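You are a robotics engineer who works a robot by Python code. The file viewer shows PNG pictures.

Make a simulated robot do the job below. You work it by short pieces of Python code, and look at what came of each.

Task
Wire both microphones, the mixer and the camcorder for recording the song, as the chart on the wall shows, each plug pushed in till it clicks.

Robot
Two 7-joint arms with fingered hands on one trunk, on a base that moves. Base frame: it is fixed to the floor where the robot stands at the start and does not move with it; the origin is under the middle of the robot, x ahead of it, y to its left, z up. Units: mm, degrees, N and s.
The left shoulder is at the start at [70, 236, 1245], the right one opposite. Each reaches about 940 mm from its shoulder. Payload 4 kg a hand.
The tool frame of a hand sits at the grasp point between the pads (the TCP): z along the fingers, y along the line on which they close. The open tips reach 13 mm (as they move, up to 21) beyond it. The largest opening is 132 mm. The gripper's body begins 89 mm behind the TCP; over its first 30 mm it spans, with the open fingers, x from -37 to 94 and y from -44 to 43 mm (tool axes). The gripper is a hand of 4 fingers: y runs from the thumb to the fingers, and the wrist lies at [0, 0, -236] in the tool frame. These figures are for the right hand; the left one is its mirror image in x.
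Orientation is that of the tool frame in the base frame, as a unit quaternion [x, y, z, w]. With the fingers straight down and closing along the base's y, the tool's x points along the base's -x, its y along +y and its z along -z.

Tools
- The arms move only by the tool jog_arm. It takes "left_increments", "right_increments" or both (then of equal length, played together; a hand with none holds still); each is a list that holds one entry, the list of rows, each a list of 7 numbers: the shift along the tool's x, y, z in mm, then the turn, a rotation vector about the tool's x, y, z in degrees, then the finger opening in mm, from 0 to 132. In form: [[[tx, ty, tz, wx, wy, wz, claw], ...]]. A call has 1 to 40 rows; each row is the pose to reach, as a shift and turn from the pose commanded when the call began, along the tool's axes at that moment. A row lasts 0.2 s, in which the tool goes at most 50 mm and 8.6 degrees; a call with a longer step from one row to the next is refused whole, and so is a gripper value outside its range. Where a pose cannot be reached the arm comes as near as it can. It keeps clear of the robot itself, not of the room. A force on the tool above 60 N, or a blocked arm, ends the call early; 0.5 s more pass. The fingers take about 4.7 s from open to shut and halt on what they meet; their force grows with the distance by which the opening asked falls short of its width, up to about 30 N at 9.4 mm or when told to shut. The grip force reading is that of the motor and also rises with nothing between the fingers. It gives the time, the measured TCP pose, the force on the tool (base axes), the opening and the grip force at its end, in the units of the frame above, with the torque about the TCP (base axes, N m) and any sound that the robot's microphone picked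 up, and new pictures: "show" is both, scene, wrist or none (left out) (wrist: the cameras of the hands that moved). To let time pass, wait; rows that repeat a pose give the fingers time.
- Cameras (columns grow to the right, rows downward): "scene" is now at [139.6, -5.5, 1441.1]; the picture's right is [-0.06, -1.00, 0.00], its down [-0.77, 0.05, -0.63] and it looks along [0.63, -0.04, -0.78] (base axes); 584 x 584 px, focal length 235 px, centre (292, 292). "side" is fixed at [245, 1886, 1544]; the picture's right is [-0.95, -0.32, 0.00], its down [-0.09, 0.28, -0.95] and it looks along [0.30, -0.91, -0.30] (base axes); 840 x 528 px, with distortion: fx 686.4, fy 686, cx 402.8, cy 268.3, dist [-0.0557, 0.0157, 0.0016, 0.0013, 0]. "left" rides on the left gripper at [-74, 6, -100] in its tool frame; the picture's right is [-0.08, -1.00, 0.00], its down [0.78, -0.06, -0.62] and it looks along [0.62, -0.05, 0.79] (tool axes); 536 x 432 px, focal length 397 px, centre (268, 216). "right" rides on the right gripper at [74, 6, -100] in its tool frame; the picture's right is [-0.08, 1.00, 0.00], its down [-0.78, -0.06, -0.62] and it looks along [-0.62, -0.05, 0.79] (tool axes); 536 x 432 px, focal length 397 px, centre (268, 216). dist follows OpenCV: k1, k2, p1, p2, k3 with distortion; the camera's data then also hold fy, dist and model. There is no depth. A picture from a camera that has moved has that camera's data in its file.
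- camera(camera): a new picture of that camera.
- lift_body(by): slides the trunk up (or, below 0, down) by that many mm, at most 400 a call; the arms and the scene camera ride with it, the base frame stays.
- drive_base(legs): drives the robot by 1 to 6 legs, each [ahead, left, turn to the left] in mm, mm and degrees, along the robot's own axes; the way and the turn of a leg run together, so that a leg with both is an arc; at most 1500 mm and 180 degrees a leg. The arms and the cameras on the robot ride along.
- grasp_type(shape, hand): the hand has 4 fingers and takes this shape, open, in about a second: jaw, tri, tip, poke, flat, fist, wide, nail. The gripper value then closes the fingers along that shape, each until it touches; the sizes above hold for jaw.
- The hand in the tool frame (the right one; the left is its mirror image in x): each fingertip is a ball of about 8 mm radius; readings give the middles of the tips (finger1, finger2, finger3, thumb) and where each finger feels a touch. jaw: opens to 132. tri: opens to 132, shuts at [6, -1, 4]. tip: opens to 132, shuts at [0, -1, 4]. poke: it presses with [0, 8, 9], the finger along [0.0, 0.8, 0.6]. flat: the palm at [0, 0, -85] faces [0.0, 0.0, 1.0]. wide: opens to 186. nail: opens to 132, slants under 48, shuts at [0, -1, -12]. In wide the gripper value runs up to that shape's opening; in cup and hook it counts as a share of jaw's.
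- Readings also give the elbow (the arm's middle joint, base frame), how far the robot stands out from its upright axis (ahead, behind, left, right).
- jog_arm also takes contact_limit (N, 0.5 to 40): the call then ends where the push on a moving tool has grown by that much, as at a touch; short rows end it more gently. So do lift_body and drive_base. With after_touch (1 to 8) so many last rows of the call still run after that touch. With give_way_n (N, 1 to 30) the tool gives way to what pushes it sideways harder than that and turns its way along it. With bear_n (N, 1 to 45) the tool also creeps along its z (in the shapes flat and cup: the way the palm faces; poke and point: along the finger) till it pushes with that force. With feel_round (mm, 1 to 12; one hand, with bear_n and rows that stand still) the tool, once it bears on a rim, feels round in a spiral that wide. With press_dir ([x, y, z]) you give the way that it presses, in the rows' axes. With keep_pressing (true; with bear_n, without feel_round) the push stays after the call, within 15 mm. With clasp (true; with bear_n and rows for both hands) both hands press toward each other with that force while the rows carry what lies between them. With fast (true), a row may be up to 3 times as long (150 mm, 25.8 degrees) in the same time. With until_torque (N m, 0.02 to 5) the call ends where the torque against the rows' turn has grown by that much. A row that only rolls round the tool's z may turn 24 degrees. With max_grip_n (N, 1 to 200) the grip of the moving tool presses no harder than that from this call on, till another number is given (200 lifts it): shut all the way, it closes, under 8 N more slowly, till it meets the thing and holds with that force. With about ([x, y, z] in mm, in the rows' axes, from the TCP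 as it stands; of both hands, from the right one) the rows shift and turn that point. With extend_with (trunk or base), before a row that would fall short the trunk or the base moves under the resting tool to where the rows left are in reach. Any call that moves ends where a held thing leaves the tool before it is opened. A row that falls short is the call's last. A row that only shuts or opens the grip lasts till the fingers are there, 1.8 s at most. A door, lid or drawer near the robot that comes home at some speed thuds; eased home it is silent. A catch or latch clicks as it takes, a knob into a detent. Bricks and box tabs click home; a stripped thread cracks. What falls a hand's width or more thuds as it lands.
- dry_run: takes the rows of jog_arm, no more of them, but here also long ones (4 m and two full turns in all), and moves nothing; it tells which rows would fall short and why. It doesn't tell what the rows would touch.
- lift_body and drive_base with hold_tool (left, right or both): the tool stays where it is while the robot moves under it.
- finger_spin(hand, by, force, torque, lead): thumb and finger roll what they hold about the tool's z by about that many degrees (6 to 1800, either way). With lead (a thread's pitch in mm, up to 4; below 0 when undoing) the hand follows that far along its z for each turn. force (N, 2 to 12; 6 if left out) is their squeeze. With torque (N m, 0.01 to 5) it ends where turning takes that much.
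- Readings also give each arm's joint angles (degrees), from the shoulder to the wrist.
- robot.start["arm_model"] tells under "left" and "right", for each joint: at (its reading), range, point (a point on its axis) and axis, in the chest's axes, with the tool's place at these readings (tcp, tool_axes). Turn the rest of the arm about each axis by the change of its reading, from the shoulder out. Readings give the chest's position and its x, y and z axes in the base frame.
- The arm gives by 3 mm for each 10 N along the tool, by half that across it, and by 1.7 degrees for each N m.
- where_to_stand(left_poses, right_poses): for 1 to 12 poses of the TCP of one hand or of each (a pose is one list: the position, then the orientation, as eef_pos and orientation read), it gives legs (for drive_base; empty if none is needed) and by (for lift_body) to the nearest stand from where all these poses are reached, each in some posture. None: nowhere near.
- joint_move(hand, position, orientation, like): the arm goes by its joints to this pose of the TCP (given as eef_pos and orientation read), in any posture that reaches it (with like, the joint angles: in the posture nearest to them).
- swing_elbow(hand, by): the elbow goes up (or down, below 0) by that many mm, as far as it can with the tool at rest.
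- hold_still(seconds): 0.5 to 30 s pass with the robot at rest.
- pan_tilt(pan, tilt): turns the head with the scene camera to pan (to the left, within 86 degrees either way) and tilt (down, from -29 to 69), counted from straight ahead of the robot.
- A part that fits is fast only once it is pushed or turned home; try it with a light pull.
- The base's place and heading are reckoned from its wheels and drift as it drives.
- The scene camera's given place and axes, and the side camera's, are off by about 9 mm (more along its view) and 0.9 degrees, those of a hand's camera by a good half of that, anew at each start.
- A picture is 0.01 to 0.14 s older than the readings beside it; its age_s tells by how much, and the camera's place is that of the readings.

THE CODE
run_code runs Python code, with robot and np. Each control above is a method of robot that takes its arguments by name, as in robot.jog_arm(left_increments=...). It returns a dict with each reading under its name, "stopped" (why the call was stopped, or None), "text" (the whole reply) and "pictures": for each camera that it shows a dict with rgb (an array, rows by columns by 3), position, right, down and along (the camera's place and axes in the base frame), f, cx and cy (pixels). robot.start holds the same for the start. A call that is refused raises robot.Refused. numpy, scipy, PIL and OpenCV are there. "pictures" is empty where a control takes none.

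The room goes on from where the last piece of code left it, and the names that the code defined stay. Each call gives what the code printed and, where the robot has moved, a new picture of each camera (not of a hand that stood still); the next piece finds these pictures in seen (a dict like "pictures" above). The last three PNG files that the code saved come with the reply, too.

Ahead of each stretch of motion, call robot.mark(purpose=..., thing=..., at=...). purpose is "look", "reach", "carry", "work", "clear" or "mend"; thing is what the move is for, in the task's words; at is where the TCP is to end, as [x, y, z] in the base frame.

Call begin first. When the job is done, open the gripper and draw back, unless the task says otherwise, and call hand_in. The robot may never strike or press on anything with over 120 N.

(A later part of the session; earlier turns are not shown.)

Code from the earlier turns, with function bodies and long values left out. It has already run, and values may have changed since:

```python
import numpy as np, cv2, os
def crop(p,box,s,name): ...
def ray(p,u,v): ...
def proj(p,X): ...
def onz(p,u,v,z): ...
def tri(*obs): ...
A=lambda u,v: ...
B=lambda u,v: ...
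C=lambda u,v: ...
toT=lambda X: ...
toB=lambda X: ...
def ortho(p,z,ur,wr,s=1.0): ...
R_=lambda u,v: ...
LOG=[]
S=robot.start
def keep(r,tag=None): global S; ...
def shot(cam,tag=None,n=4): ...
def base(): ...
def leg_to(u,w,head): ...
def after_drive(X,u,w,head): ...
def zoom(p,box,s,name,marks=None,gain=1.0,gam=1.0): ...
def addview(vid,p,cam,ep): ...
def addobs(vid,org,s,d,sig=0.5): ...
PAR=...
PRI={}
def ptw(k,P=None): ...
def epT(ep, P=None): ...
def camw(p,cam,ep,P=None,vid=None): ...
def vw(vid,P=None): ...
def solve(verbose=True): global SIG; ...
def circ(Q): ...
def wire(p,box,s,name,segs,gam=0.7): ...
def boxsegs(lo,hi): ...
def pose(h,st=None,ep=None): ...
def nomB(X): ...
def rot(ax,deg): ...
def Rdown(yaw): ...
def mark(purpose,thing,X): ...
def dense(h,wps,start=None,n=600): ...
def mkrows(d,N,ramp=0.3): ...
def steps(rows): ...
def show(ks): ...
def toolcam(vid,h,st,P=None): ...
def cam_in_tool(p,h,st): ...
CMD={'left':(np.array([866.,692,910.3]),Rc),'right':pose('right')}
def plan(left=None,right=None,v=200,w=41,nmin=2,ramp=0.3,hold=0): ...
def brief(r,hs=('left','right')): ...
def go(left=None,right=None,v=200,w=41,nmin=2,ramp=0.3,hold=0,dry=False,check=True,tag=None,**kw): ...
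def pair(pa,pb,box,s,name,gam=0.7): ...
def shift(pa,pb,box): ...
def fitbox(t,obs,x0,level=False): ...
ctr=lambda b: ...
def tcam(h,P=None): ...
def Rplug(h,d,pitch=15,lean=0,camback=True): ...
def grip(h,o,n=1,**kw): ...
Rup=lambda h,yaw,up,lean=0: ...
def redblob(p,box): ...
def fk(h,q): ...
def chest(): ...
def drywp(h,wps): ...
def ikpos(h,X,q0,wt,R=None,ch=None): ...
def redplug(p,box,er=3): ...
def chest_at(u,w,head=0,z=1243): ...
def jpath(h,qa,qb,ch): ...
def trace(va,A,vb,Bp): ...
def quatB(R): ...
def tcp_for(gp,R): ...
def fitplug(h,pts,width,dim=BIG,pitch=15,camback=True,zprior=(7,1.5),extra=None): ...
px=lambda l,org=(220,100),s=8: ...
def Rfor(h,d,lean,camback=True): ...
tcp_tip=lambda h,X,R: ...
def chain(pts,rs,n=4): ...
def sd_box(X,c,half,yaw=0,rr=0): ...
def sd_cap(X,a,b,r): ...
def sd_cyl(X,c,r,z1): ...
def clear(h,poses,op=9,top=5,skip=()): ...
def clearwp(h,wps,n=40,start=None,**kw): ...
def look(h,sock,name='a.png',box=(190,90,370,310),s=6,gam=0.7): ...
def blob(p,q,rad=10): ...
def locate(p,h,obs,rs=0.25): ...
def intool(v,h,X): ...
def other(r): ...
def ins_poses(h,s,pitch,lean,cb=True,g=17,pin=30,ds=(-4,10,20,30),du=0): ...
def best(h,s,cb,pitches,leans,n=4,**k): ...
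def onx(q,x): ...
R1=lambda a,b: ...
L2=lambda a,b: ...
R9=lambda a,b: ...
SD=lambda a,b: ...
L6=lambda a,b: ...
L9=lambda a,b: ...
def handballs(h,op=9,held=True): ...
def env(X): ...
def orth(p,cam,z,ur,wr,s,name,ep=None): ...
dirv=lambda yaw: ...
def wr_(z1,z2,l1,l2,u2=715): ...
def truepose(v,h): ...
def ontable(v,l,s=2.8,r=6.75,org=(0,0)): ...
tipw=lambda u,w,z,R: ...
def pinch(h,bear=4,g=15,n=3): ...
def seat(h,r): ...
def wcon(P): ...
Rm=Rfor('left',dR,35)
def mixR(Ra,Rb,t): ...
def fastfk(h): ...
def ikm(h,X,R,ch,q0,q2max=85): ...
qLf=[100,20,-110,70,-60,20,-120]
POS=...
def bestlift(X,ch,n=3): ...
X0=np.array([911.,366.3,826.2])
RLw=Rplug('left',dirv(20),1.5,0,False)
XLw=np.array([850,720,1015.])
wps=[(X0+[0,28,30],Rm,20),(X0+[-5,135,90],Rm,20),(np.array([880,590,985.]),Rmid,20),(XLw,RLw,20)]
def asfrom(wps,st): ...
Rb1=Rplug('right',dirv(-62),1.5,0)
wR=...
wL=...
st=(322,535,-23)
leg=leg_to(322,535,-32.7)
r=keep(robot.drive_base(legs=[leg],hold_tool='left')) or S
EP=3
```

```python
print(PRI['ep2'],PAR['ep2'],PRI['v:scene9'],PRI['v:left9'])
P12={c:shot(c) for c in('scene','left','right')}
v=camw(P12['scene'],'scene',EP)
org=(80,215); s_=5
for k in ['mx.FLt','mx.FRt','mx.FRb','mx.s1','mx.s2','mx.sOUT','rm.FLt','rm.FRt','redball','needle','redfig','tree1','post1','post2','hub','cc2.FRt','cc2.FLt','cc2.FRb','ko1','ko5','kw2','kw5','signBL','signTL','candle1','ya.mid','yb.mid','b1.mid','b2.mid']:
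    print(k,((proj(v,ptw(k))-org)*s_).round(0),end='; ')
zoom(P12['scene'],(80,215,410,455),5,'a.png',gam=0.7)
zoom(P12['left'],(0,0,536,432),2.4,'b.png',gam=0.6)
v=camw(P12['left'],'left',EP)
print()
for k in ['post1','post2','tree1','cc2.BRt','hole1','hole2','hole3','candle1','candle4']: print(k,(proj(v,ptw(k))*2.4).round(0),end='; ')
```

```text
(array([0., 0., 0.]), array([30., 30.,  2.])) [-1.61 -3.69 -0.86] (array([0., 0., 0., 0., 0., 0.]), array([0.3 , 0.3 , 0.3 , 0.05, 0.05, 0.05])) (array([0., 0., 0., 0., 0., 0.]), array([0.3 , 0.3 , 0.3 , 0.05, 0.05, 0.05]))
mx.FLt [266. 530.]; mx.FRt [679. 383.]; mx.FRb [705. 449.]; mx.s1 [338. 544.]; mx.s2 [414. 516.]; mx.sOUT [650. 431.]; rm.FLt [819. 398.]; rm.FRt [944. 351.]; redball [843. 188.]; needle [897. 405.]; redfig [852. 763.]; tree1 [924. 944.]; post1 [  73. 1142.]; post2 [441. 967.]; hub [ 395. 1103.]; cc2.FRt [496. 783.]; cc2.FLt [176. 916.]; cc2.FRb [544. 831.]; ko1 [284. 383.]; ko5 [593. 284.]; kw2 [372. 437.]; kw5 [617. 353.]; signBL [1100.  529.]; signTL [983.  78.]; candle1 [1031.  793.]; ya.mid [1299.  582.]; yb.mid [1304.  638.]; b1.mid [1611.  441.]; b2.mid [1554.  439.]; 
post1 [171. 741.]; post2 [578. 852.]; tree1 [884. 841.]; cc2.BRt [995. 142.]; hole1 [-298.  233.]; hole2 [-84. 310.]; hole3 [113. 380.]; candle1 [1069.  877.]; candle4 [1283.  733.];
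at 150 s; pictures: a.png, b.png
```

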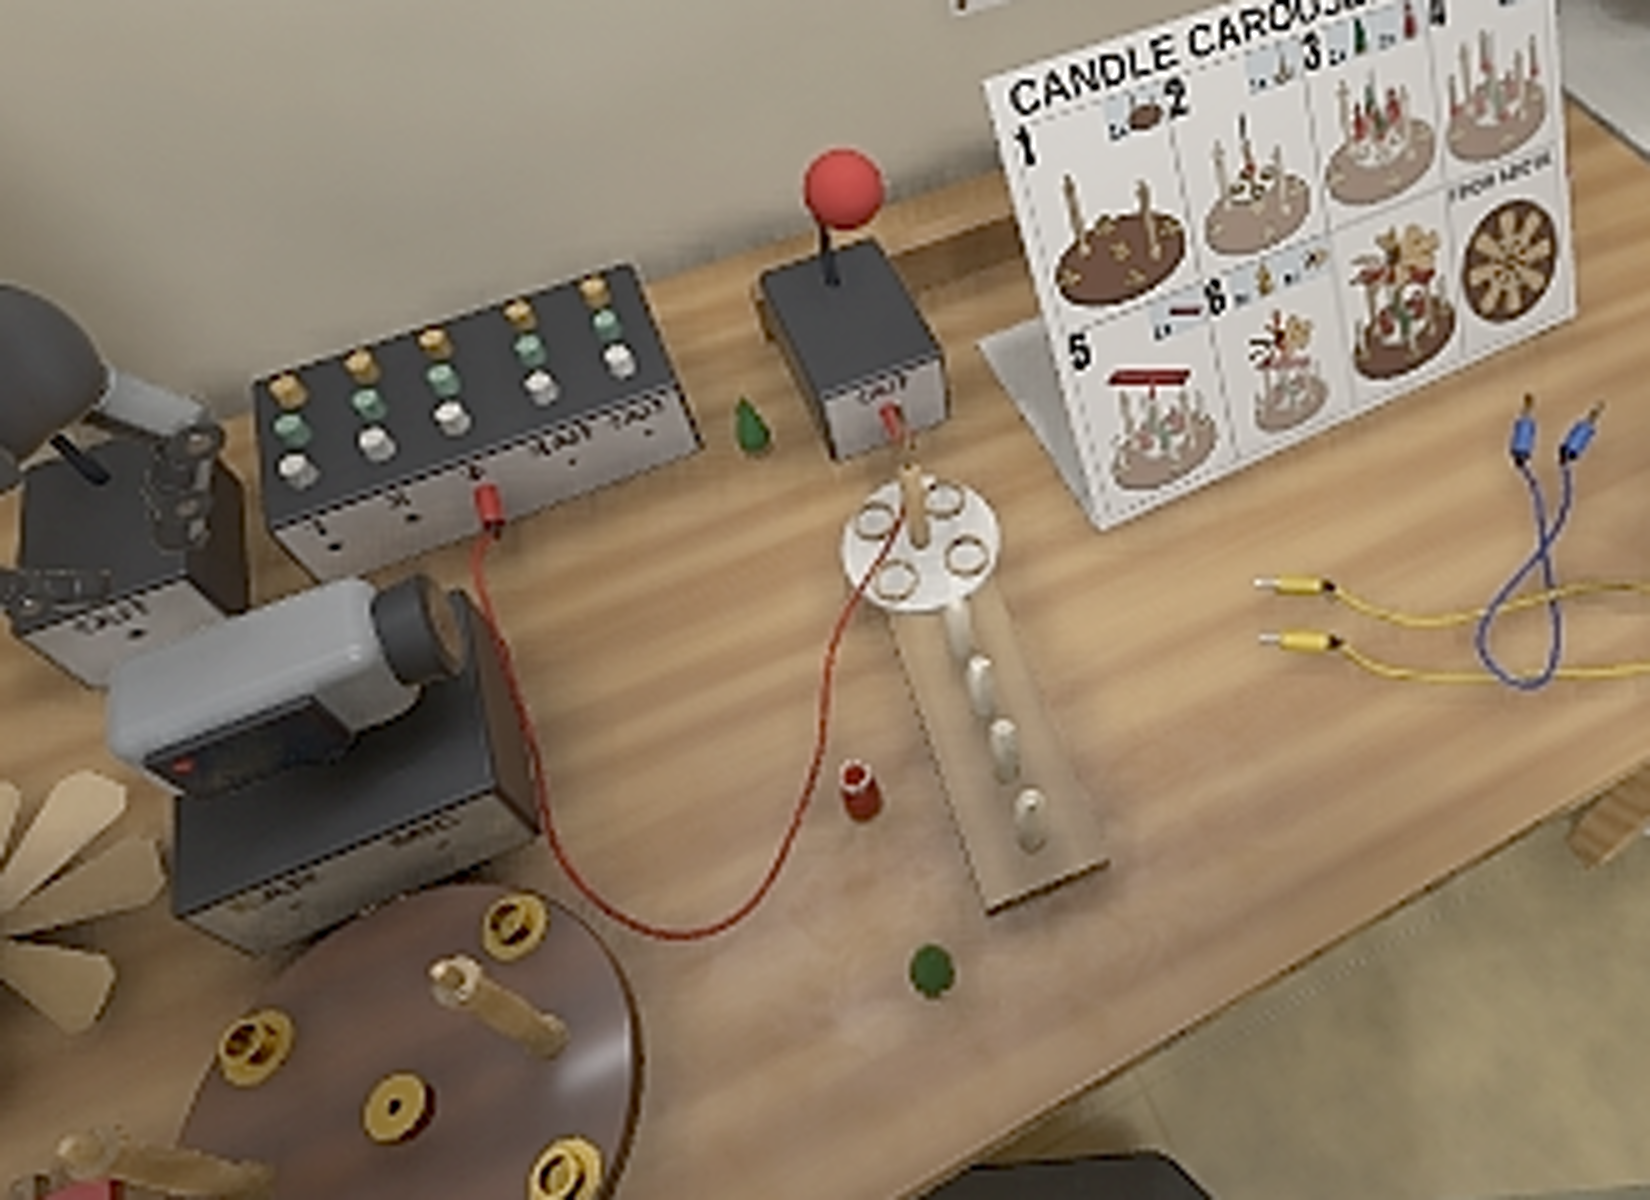

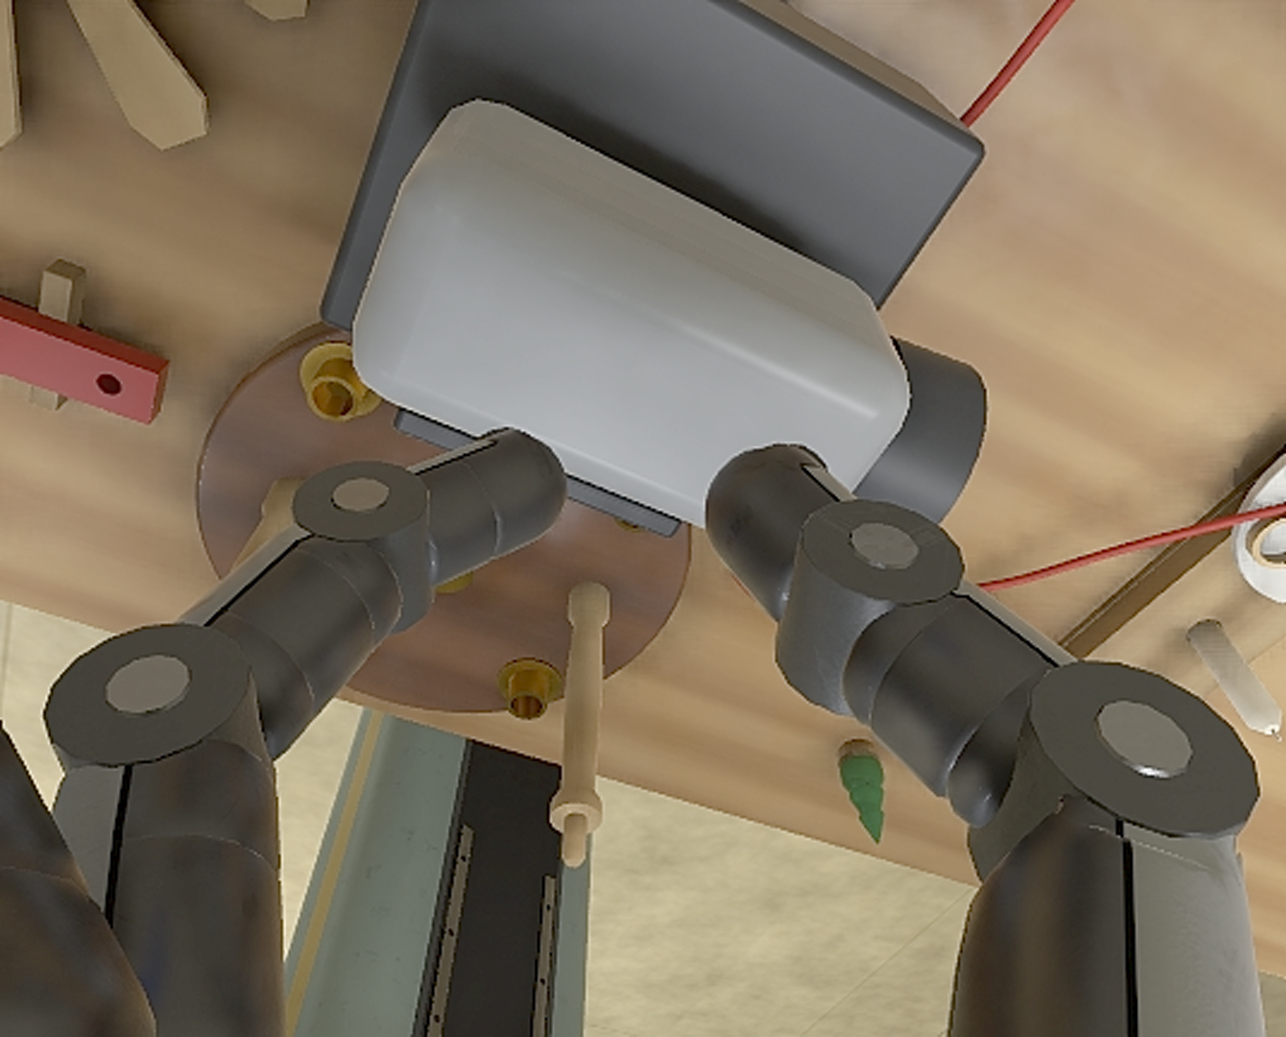

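```python
PRI['ep3']=PRI['ep2']
addview('scene12',P12['scene'],'scene',3); addview('left12',P12['left'],'left',3)
addobs('scene12',(80,215),5,{'mx.s1':(335,547),'mx.s2':(412,518),'mx.sOUT':(649,432),'mx.sEAR':(573,462),'redball':(844,189),'hub':(394,1106),'redfig':(855,768),'post2':(441,968),'signBL':(1101,529),'signTL':(982,79),'bm.s':(136,633),'mx.FRb':(703,450),'cc2.FRb':(541,833)})
addobs('left12',(0,0),2.4,{'hole3':(108,383),'tree1':(878,843),'post2':(573,856)},sig=0.8)
solve(); show(['ep2','ep3','m:scene','m:left'])
for h in('left','right'): CMD[h]=pose(h)
v=camw(P12['scene'],'scene',EP); zt=float(PAR['zt'][0])
f=lambda x,y,z: onz(v,*px([(x,y)],(80,215),5)[0],z)
print('sign',f(1101,529,zt),f(1576,316,zt),ptw('signTL'),ptw('signTR'),ptw('signBL'))
print('b1',f(1563,461,zt+6),f(1580,439,zt+6.75),f(1603,401,zt+6)); print('b2',f(1520,466,zt+6),f(1523,436,zt+6.75),f(1529,394,zt+6))
print(S['left_fingertips'],S['right_fingertips'])
print([(LOG[i][3]['right_gripper_width'],LOG[i][3]['right_fingertips'][0],LOG[i][3]['right_fingertips'][2]) for i in (36,38,39,40,41,42,43,64,68,69)])
```

```text
scene0 rms 0.56 [('cc.sMIC', array([ 2.5, -0.9]))]
scene1 rms 0.26 []
right0 rms 0.08 []
right1 rms 0.23 []
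left1 rms 0.34 []
side rms 0.32 [('signBL', array([1.9, 0. ]))]
left2 rms 0.89 [('mx.FLb', array([ 0.2, -4.6])), ('mx.FRt', array([-1.2, -1.5])), ('cc.BRt', array([-1.7, -0.5]))]
left6 rms 0.36 []
side6 rms 0.32 []
right7 rms 0.43 []
right8 rms 0.16 []
scene9 rms 0.37 []
left9 rms 0.38 []
right9 rms 0.75 [('rm.BLt', array([ 2.8, -1. ]))]
left10 rms 0.38 []
left11 rms 0.99 [('rm.FLb', array([1.4, 2. ]))]
right11 rms 0.15 []
scene12 rms 0.22 []
left12 rms 0.14 []
ep2 [-1.64, -3.41, -0.86] [1.45 1.42 0.14]
ep3 [0.01, -4.63, -0.9] [1.49 1.4  0.17]
m:scene [-2.4, 2.22, -11.1, 0.3, 0.42, 0.13] [1.53 1.84 0.99 0.13 0.11 0.08]
m:left [0.5, -4.26, -2.16, 0.22, 0.12, -0.46] [0.57 0.56 0.64 0.08 0.09 0.08]
sign [804.54 267.97 782.15] [ 809.63 -150.36  782.15] [ 952.23  273.65 1045.66] [ 960.35 -143.39 1044.11] [803.01 269.86 783.2 ]
b1 [706.03 -40.67 788.15] [714.9 -63.9 788.9] [ 733.82 -103.39  788.15]
b2 [716.14 -11.28 788.15] [734.96 -30.03 788.9 ] [762.88 -60.23 788.15]
[[-22.2, 102.6, -11.8], [-0.6, 17.6, 5.0], [22.8, 102.9, -12.6], [-0.2, -19.7, 3.5]] [[23.3, 103.1, -12.2], [0.3, 18.0, 5.3], [-22.7, 103.7, -12.0], [-0.3, -20.2, 3.7]]
[(28.8, [22.2, 100.2, -10.3], [-22.9, 101.3, -10.5]), (21.3, [23.1, 101.2, -9.5], [-22.1, 100.8, -9.8]), (21.3, [23.1, 101.2, -9.5], [-22.1, 100.8, -9.8]), (21.6, [23.1, 101.2, -9.5], [-22.1, 100.8, -9.8]), (21.6, [23.1, 101.2, -9.5], [-22.1, 100.8, -9.8]), (8.7, [22.3, 86.3, -0.3], [-23.7, 87.1, -0.5]), (8.7, [22.5, 87.7, -1.5], [-22.2, 87.7, -0.5]), (8.2, [22.5, 87.7, -1.5], [-22.2, 87.7, -0.5]), (21.7, [23.2, 98.5, -8.6], [-22.8, 99.0, -8.4]), (10.9, [22.8, 82.5, 2.1], [-22.4, 83.3, 2.6])]
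at 150 s; pictures: none, as the robot has not moved
```

```python
Rb1=Rplug('right',dirv(-64),1.5,-6)
Xb1=np.array([713.3,-60.3,794.])
wps=[(Xb1+[-8,-2,42],Rb1,19)]
print(clearwp('right',wps,op=19))
mark('reach','blue plug',Xb1)
r=go(right=wps,v=200,show='none')
pr=shot('right'); zoom(pr,(0,0,536,432),2.8,'a.png',gam=0.6)
```

```text
[(38.7, 'sign', 'side-1', 39), (39.4, 'table', 'thumb', 39), (338.2, 'disc', 'side+1', 39), (348.1, 'rings', 'side+1', 35), (356.2, 'candle1', 'side+1', 4)]
t 152.3 stopped: None {}
  right [704.84 -64.7  836.2 ] cmd [705.3 -62.3 836. ] F [0.03 0.41 0.3 ] T [ 13. -18.   0.] open 19.3 grip 0.1 q [96.7, 52.9, -119.2, 80.4, -60.7, 8.4, 69.8]
at 152 s; pictures: scene, right, side, a.png
```

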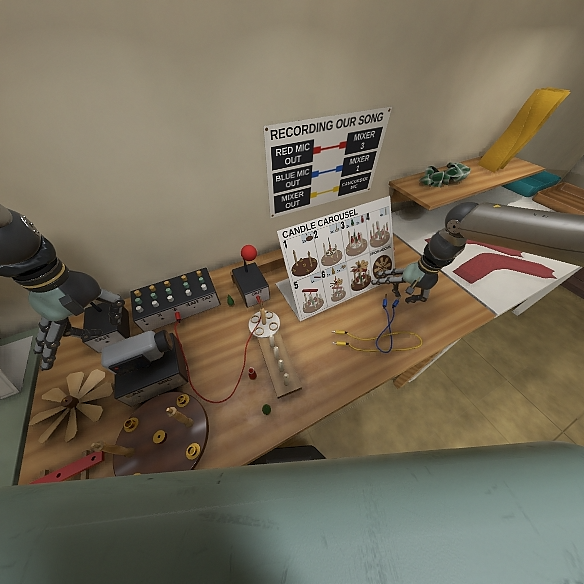

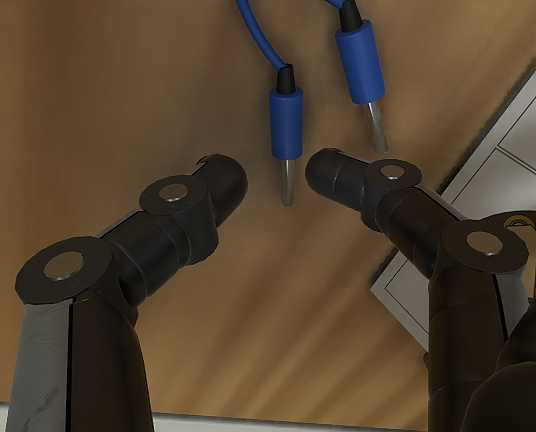

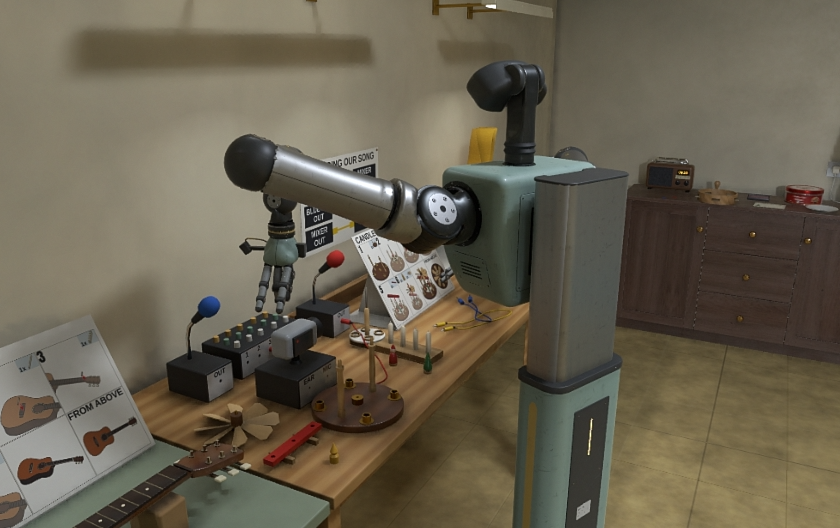

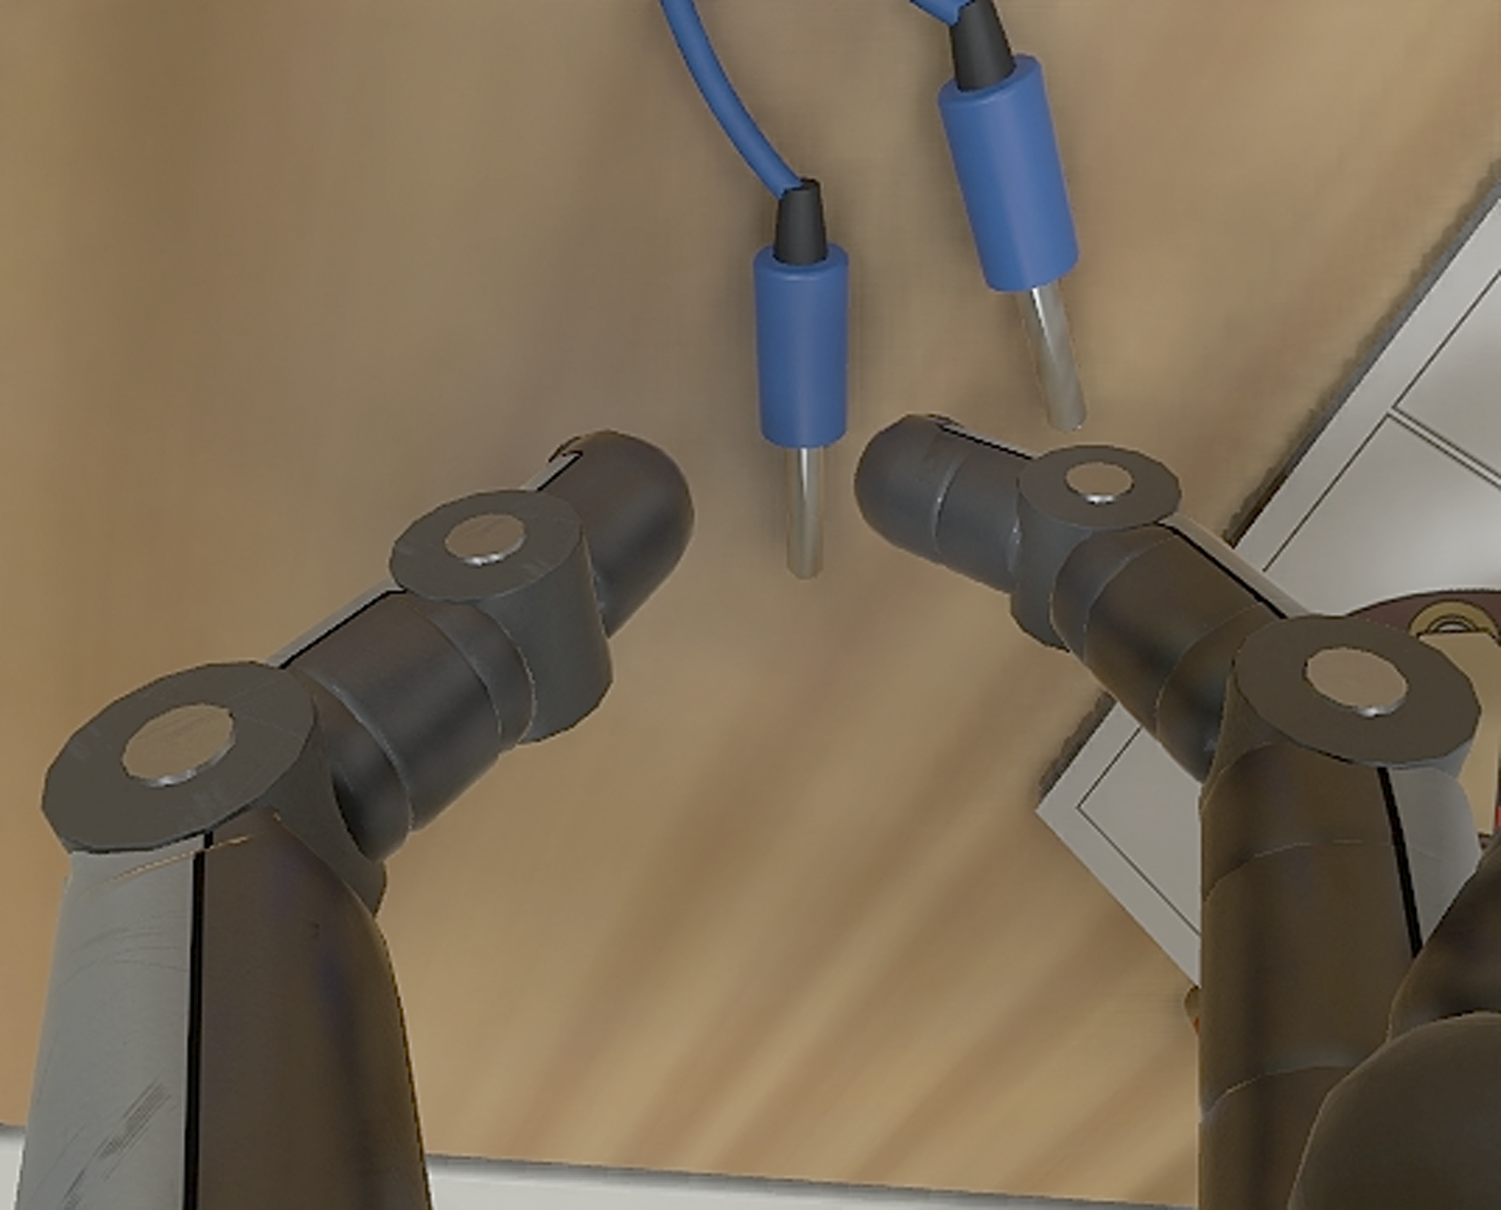

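```python
v=camw(pr,'right',EP)
o=ontable(v,[(799,190),(801,260),(805,572)]); print(o)
o2=ontable(v,[(972,10),(990,80),(1068,422)])
print('sign',onz(v,1037/2.8,806/2.8,zt+1),onz(v,1500/2.8,197/2.8,zt+1))
print(truepose(v,'right')[0],pose('right')[0],CMD['right'][0])
print(proj(tcam('right'),np.array([0.3,17,5.3]))*2.8,proj(tcam('right'),np.array([0,-19.5,3.7]))*2.8)
print('width',(848-755)/2.8*np.dot(o[0]-v['position'],v['along'])/397 if isinstance(o,tuple) else None)
```

```text
[[ 706.45  -42.47  788.9 ]
 [ 710.54  -51.4   788.9 ]
 [ 732.93 -102.4   788.9 ]] [ 9.82 55.7 ] yaw -66.2
(array([710.54, -51.4 , 788.9 ]), array([ 0.4 , -0.91,  0.  ]))
[[718.46 -14.66 788.9 ]
 [724.68 -21.1  788.9 ]
 [762.2  -62.05 788.9 ]] [ 8.95 55.54] yaw -47.3
sign [ 811.75 -151.61  783.15] [809.99  -9.36 783.15]
[705.59 -64.96 836.92] [704.84 -64.7  836.2 ] [705.3 -62.3 836. ]
[919.86 481.79] [608.38 512.99]
width 13.168181618295707
at 152 s; pictures: none, as the robot has not moved
```

```python
def pickat(h,G,R,op,bias=(0,0,0),zc=794,v=80):
    X=G-R@np.array([0,-1,5.])+bias; X[2]=zc
    r=go(**{h:[(X+[0,0,16],R,op),(X+[0,0,6],R,op)]},v=v,show='none'); other(r)
    return X
Rb1=Rplug('right',dirv(-65.5),1.5,-6)
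G=o[0]+9*o[1]
Xb1=pickat('right',G,Rb1,19,(0.3,1.5,0))
pr=shot('right'); zoom(pr,(170,100,420,320),5,'a.png',gam=0.6)
```

```text
t 153.5 stopped: None {}
  right [714.93 -59.5  799.8 ] cmd [714.85 -57.82 800.  ] F [-0.29  0.46  0.2 ] T [  2. -10.  20.] open 19.3 grip 0.1 q [91.5, 49.6, -118.6, 76.0, -57.4, 7.9, 71.1]
[]
at 154 s; pictures: scene, right, side, a.png
```

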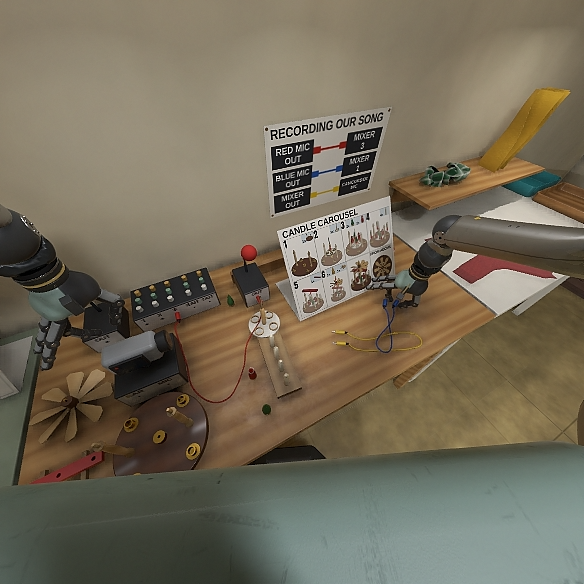

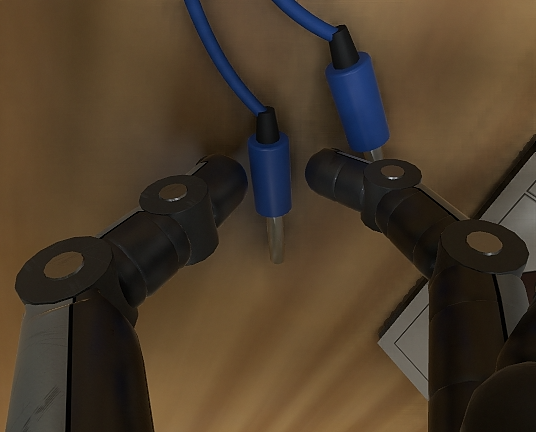

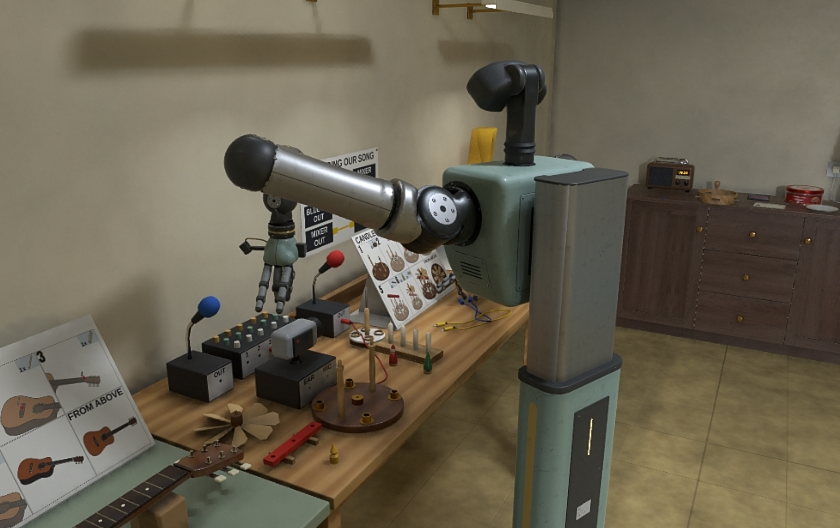

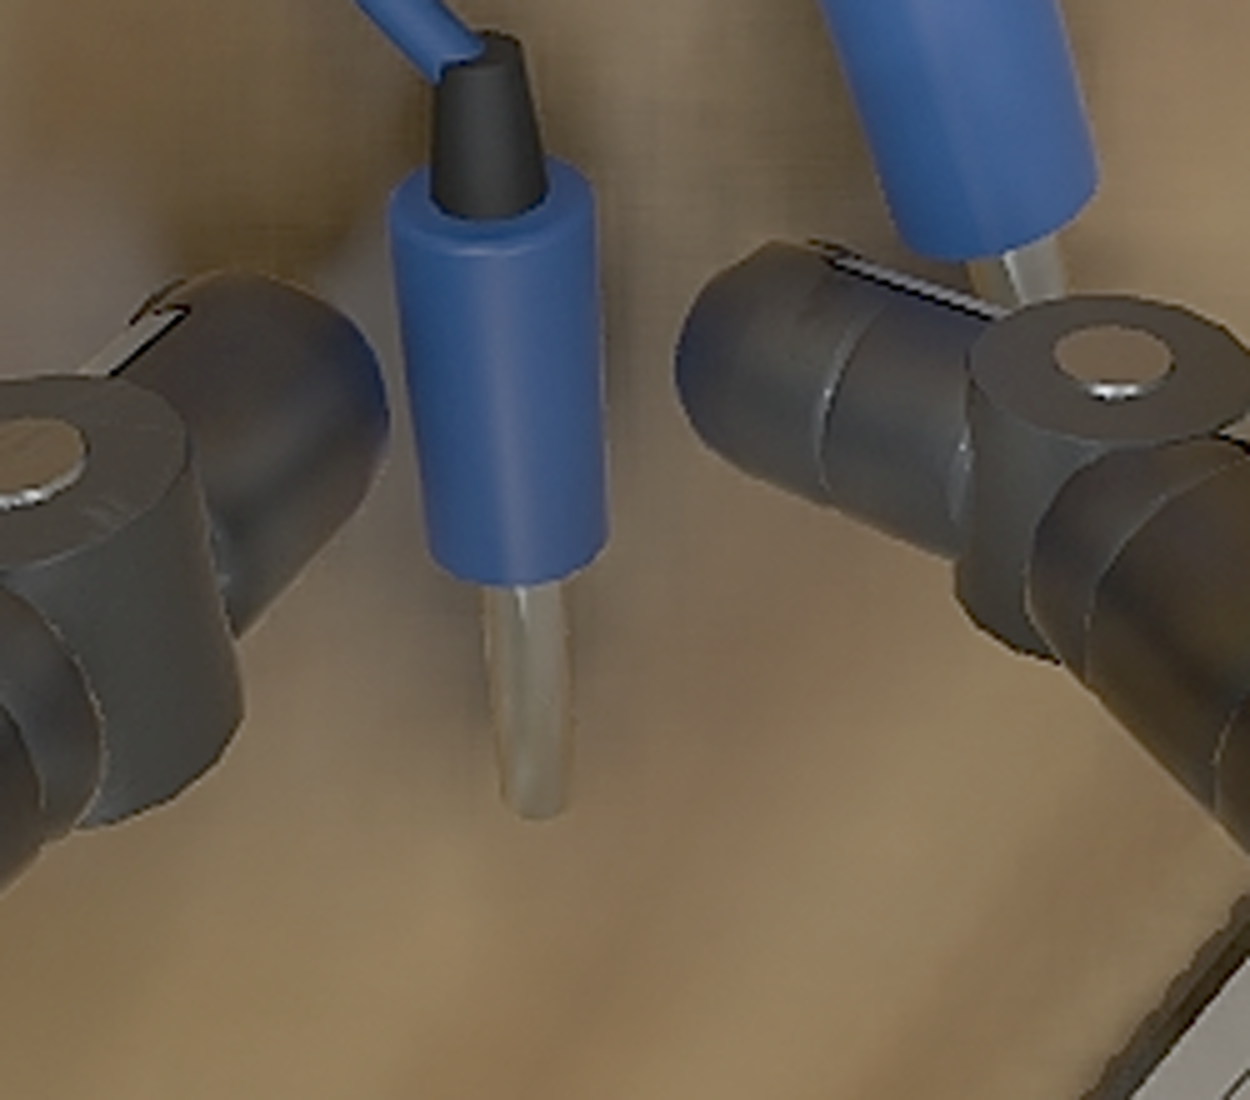

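```python
X=Xb1-1.6*Rb1[:,1]; X[2]=791
r=go(right=[(X,Rb1,19)],v=12,contact_limit=3.5,show='none'); other(r)
r=pinch('right'); 
pr=shot('right'); zoom(pr,(170,100,420,320),5,'a.png',gam=0.6)
```

```text
t 154.8 stopped: stopped in row 4 (right hand): the force on the tool changed by as much as was asked; the commanded pose now lies on the row's line, as far along as the tool got {'right_touch': [None, None, None, [5.8, -21.6, 14.5]], 'stopped in row 4 (right hand)': "the force on the tool changed by as much as was asked; the commanded pose now lies on the row's line, as far along as the tool got"}
  right [714.72 -58.82 796.4 ] cmd [714.72 -58.82 796.4 ] F [0.35 0.88 1.5 ] T [-12.   8.   0.] open 18.4 grip 0.0 q [91.1, 49.7, -118.5, 75.9, -57.1, 7.7, 71.0]
["stopped in row 4 (right hand): the force on the tool changed by as much as was asked; the commanded pose now lies on the row's line, as far along as the tool got"]
t 156.8 stopped: None {'right_touch': [None, [1.0, 7.0, 6.4], None, [0.1, -8.0, 6.0]]}
  right [714.32 -61.32 794.7 ] cmd [714.32 -61.32 794.7 ] F [-0.47 -0.12  3.29] T [-2. 10. 20.] open 9.4 grip 6.5 q [91.0, 49.7, -118.4, 75.8, -57.0, 7.7, 70.9]
  tips [-0.1 11.1  4.7] [ -0.1 -14.1   2.4] apart 25.3 angles [23, 31]
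at 157 s; pictures: scene, right, side, a.png
```

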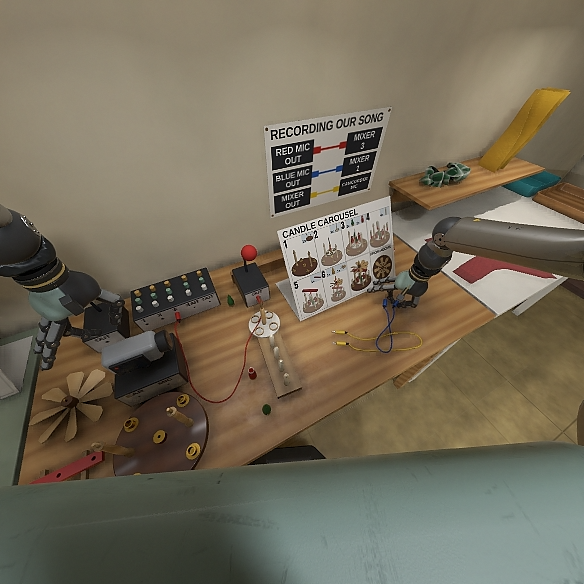

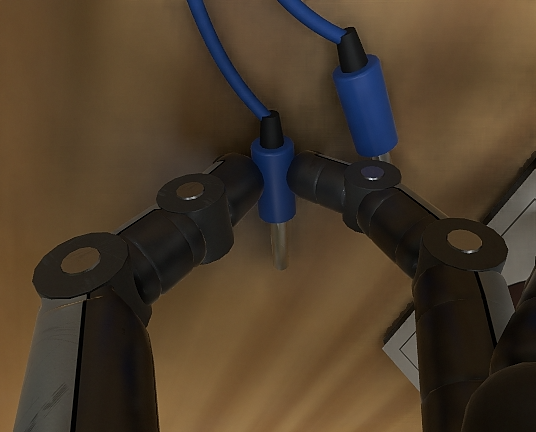

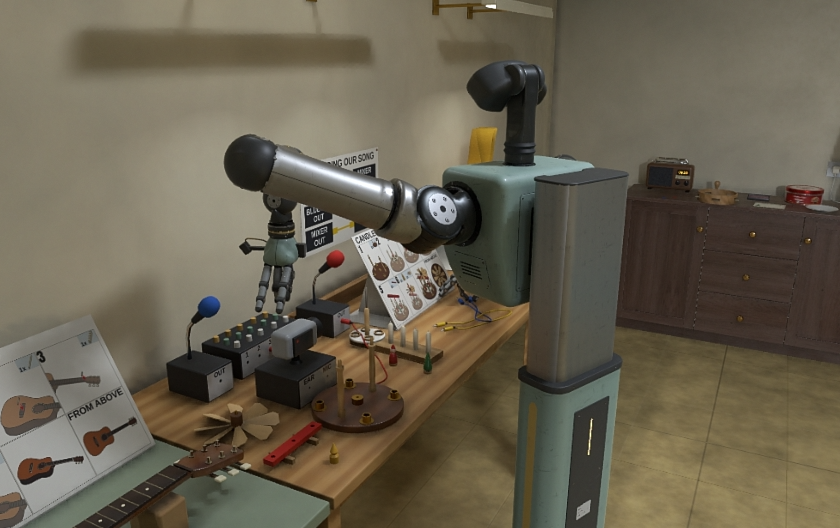

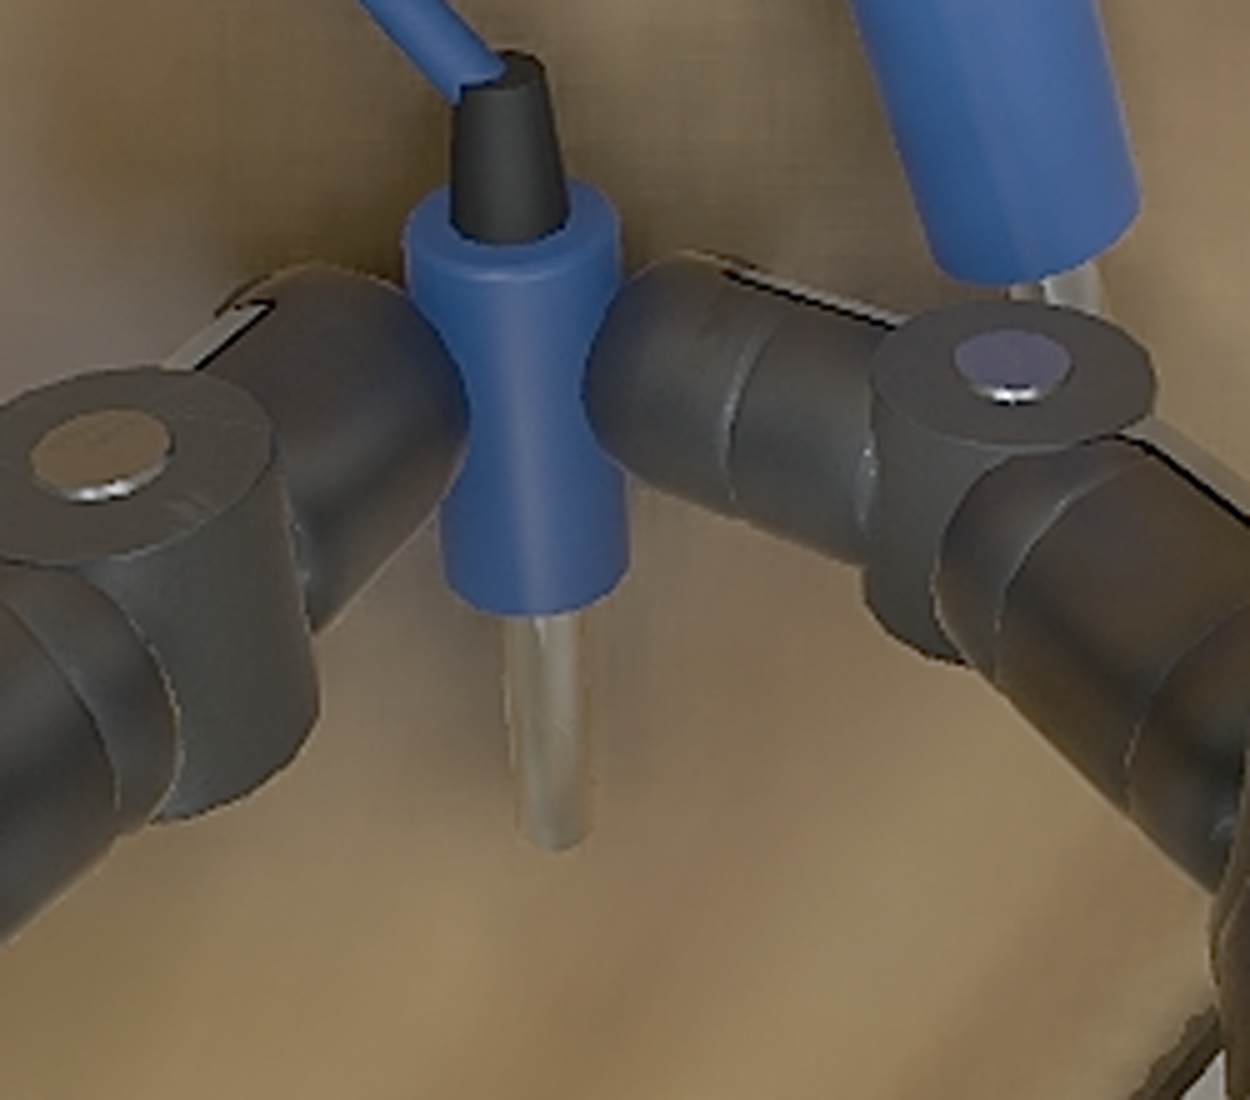

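```python
for i in list(range(36,44))+list(range(77,86)):
    st=LOG[i][3]; h='right' if i<60 else 'left'
    if LOG[i][1]!=h: continue
    p,R=pose(h,st,1 if i<59 else 2)
    print(i,h,p[2].round(1),'tilt x,y',np.degrees(np.arcsin(R[2,:2])).round(1),st[h+'_gripper_width'],st[h+'_grasp_force'],st[h+'_wrist_force'][2],st.get(h+'_touch'),st[h+'_fingertips'][1],st[h+'_fingertips'][3])
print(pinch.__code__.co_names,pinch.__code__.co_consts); print(S['right_fingertips'])
```

```text
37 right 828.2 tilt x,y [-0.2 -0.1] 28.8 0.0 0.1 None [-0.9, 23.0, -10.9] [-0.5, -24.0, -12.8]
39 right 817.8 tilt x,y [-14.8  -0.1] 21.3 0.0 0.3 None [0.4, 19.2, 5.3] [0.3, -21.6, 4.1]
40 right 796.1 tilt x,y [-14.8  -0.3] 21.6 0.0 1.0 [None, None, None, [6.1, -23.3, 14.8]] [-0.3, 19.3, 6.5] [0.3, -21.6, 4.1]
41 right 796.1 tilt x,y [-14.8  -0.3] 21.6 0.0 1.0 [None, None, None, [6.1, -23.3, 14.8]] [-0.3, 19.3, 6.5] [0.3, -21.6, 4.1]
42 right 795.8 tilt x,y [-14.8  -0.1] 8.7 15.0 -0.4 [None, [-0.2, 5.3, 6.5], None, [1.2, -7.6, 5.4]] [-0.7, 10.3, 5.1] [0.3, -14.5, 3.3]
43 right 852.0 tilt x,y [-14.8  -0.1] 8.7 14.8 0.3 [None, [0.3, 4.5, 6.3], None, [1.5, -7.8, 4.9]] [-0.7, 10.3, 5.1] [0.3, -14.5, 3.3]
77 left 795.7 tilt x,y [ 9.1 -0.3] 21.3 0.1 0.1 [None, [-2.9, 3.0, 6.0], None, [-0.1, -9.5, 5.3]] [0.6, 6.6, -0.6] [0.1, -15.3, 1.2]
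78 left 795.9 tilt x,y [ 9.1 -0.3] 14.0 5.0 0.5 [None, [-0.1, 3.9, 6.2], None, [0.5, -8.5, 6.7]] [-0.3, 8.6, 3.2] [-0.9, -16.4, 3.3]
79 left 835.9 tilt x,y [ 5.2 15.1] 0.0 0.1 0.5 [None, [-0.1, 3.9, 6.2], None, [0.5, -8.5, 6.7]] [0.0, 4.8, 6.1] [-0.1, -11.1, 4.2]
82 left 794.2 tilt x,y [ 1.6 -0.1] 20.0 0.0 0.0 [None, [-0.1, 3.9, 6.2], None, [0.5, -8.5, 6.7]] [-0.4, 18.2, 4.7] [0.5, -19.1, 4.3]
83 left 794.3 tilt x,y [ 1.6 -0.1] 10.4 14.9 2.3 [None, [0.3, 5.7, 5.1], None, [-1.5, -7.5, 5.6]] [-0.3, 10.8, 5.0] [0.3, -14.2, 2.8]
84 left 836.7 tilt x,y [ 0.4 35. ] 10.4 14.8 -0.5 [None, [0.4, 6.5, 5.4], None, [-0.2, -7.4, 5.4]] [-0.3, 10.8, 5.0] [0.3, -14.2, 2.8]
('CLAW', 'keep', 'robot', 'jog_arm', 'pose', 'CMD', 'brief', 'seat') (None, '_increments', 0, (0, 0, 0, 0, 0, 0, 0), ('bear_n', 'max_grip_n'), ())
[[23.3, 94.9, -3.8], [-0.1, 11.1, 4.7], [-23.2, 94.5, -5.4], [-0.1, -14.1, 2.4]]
at 157 s; pictures: none, as the robot has not moved
```

```python
Rb1=Rplug('right',dirv(-63),1.0,1.5)
X=np.array([701.5,-62,795.3])
mark('mend','blue plug',X)
r=go(right=[(X,Rb1,0)],v=30,w=15,nmin=3,show='none'); other(r)
r=go(right=[(X,Rb1,18)],nmin=3,show='none'); other(r)
pr=shot('right'); zoom(pr,(170,100,420,320),5,'a.png',gam=0.6)
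```

```text
t 157.9 stopped: None {'right_touch': [None, [0.3, 6.2, 6.6], None, [-0.1, -7.1, 8.1]]}
  right [703.62 -60.34 797.8 ] cmd [701.5 -62.  795.3] F [ 0.12 -0.08 -0.8 ] T [12. -8. 10.] open 9.8 grip 5.2 q [92.0, 45.4, -120.6, 73.5, -62.9, 7.5, 69.6]
[]
t 159.7 stopped: None {}
  right [703.72 -60.32 797.7 ] cmd [701.5 -62.  795.3] F [-0.15 -0.16  0.13] T [-20.  -4.  10.] open 18.0 grip 0.0 q [92.0, 45.3, -120.6, 73.4, -62.8, 7.5, 69.7]
[]
at 160 s; pictures: scene, right, side, a.png
```

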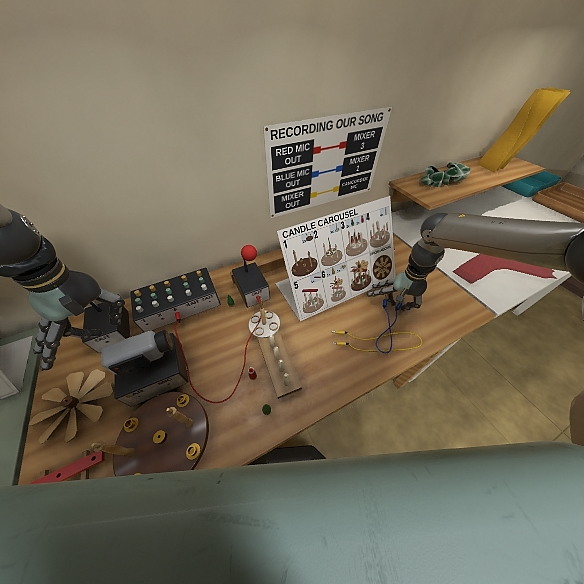

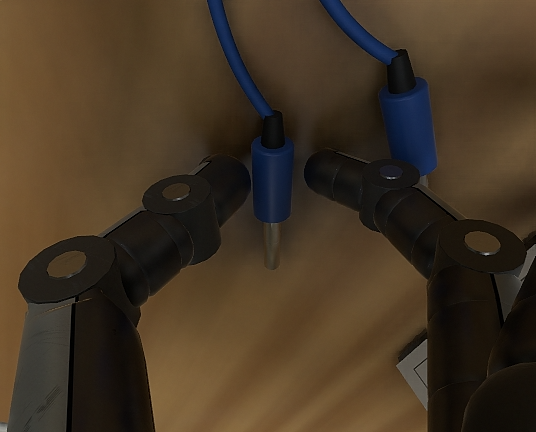

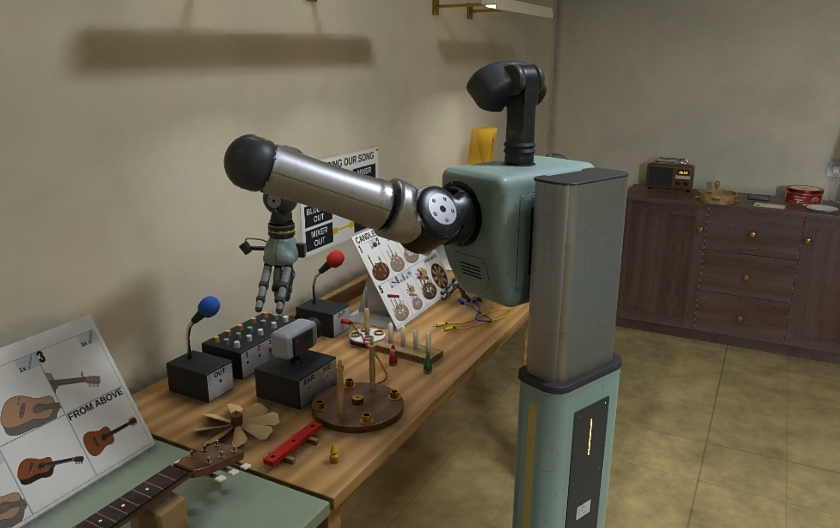

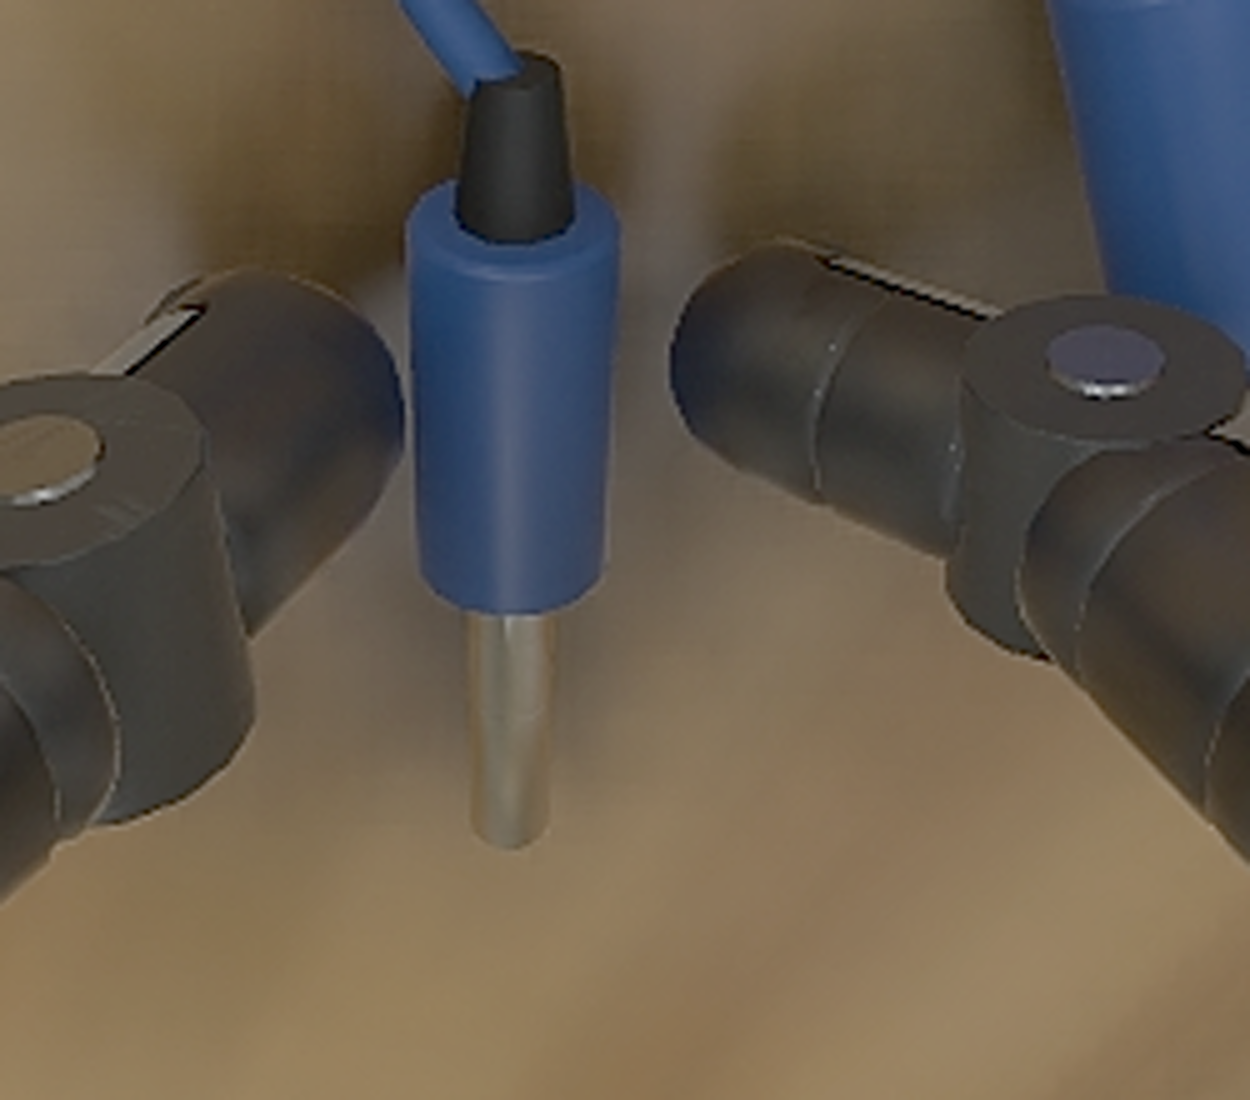

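```python
X=CMD['right'][0]-2.0*Rb1[:,1]+1.0*Rb1[:,0]+[0,0,-7]
r=go(right=[(X,Rb1,18)],v=12,contact_limit=4.5,show='none'); other(r)
r=pinch('right',bear=5); 
pr=shot('right'); zoom(pr,(170,100,420,320),5,'a.png',gam=0.6)
```

```text
t 161.0 stopped: stopped in row 4 (right hand): the force on the tool changed by as much as was asked; the commanded pose now lies on the row's line, as far along as the tool got {'right_touch': [None, [5.7, 15.6, 14.3], None, None], 'stopped in row 4 (right hand)': "the force on the tool changed by as much as was asked; the commanded pose now lies on the row's line, as far along as the tool got"}
  right [701.69 -60.96 794.4 ] cmd [701.69 -60.96 794.4 ] F [0.24 0.35 0.2 ] T [  4. -20. -10.] open 18.6 grip 0.1 q [91.7, 45.4, -120.4, 73.3, -62.7, 7.5, 69.5]
["stopped in row 4 (right hand): the force on the tool changed by as much as was asked; the commanded pose now lies on the row's line, as far along as the tool got"]
t 162.9 stopped: None {'right_touch': [None, [-0.6, 7.0, 4.9], None, [0.6, -5.8, 5.2]]}
  right [702.17 -60.78 793.4 ] cmd [702.17 -60.78 793.4 ] F [0.64 0.28 3.64] T [-10.  -2.  20.] open 11.4 grip 14.9 q [91.5, 45.4, -120.4, 73.3, -62.7, 7.3, 69.5]
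  tips [ 0.  12.   3.9] [  0.7 -13.2   3.1] apart 25.2 angles [11, 16]
at 163 s; pictures: scene, right, side, a.png
```

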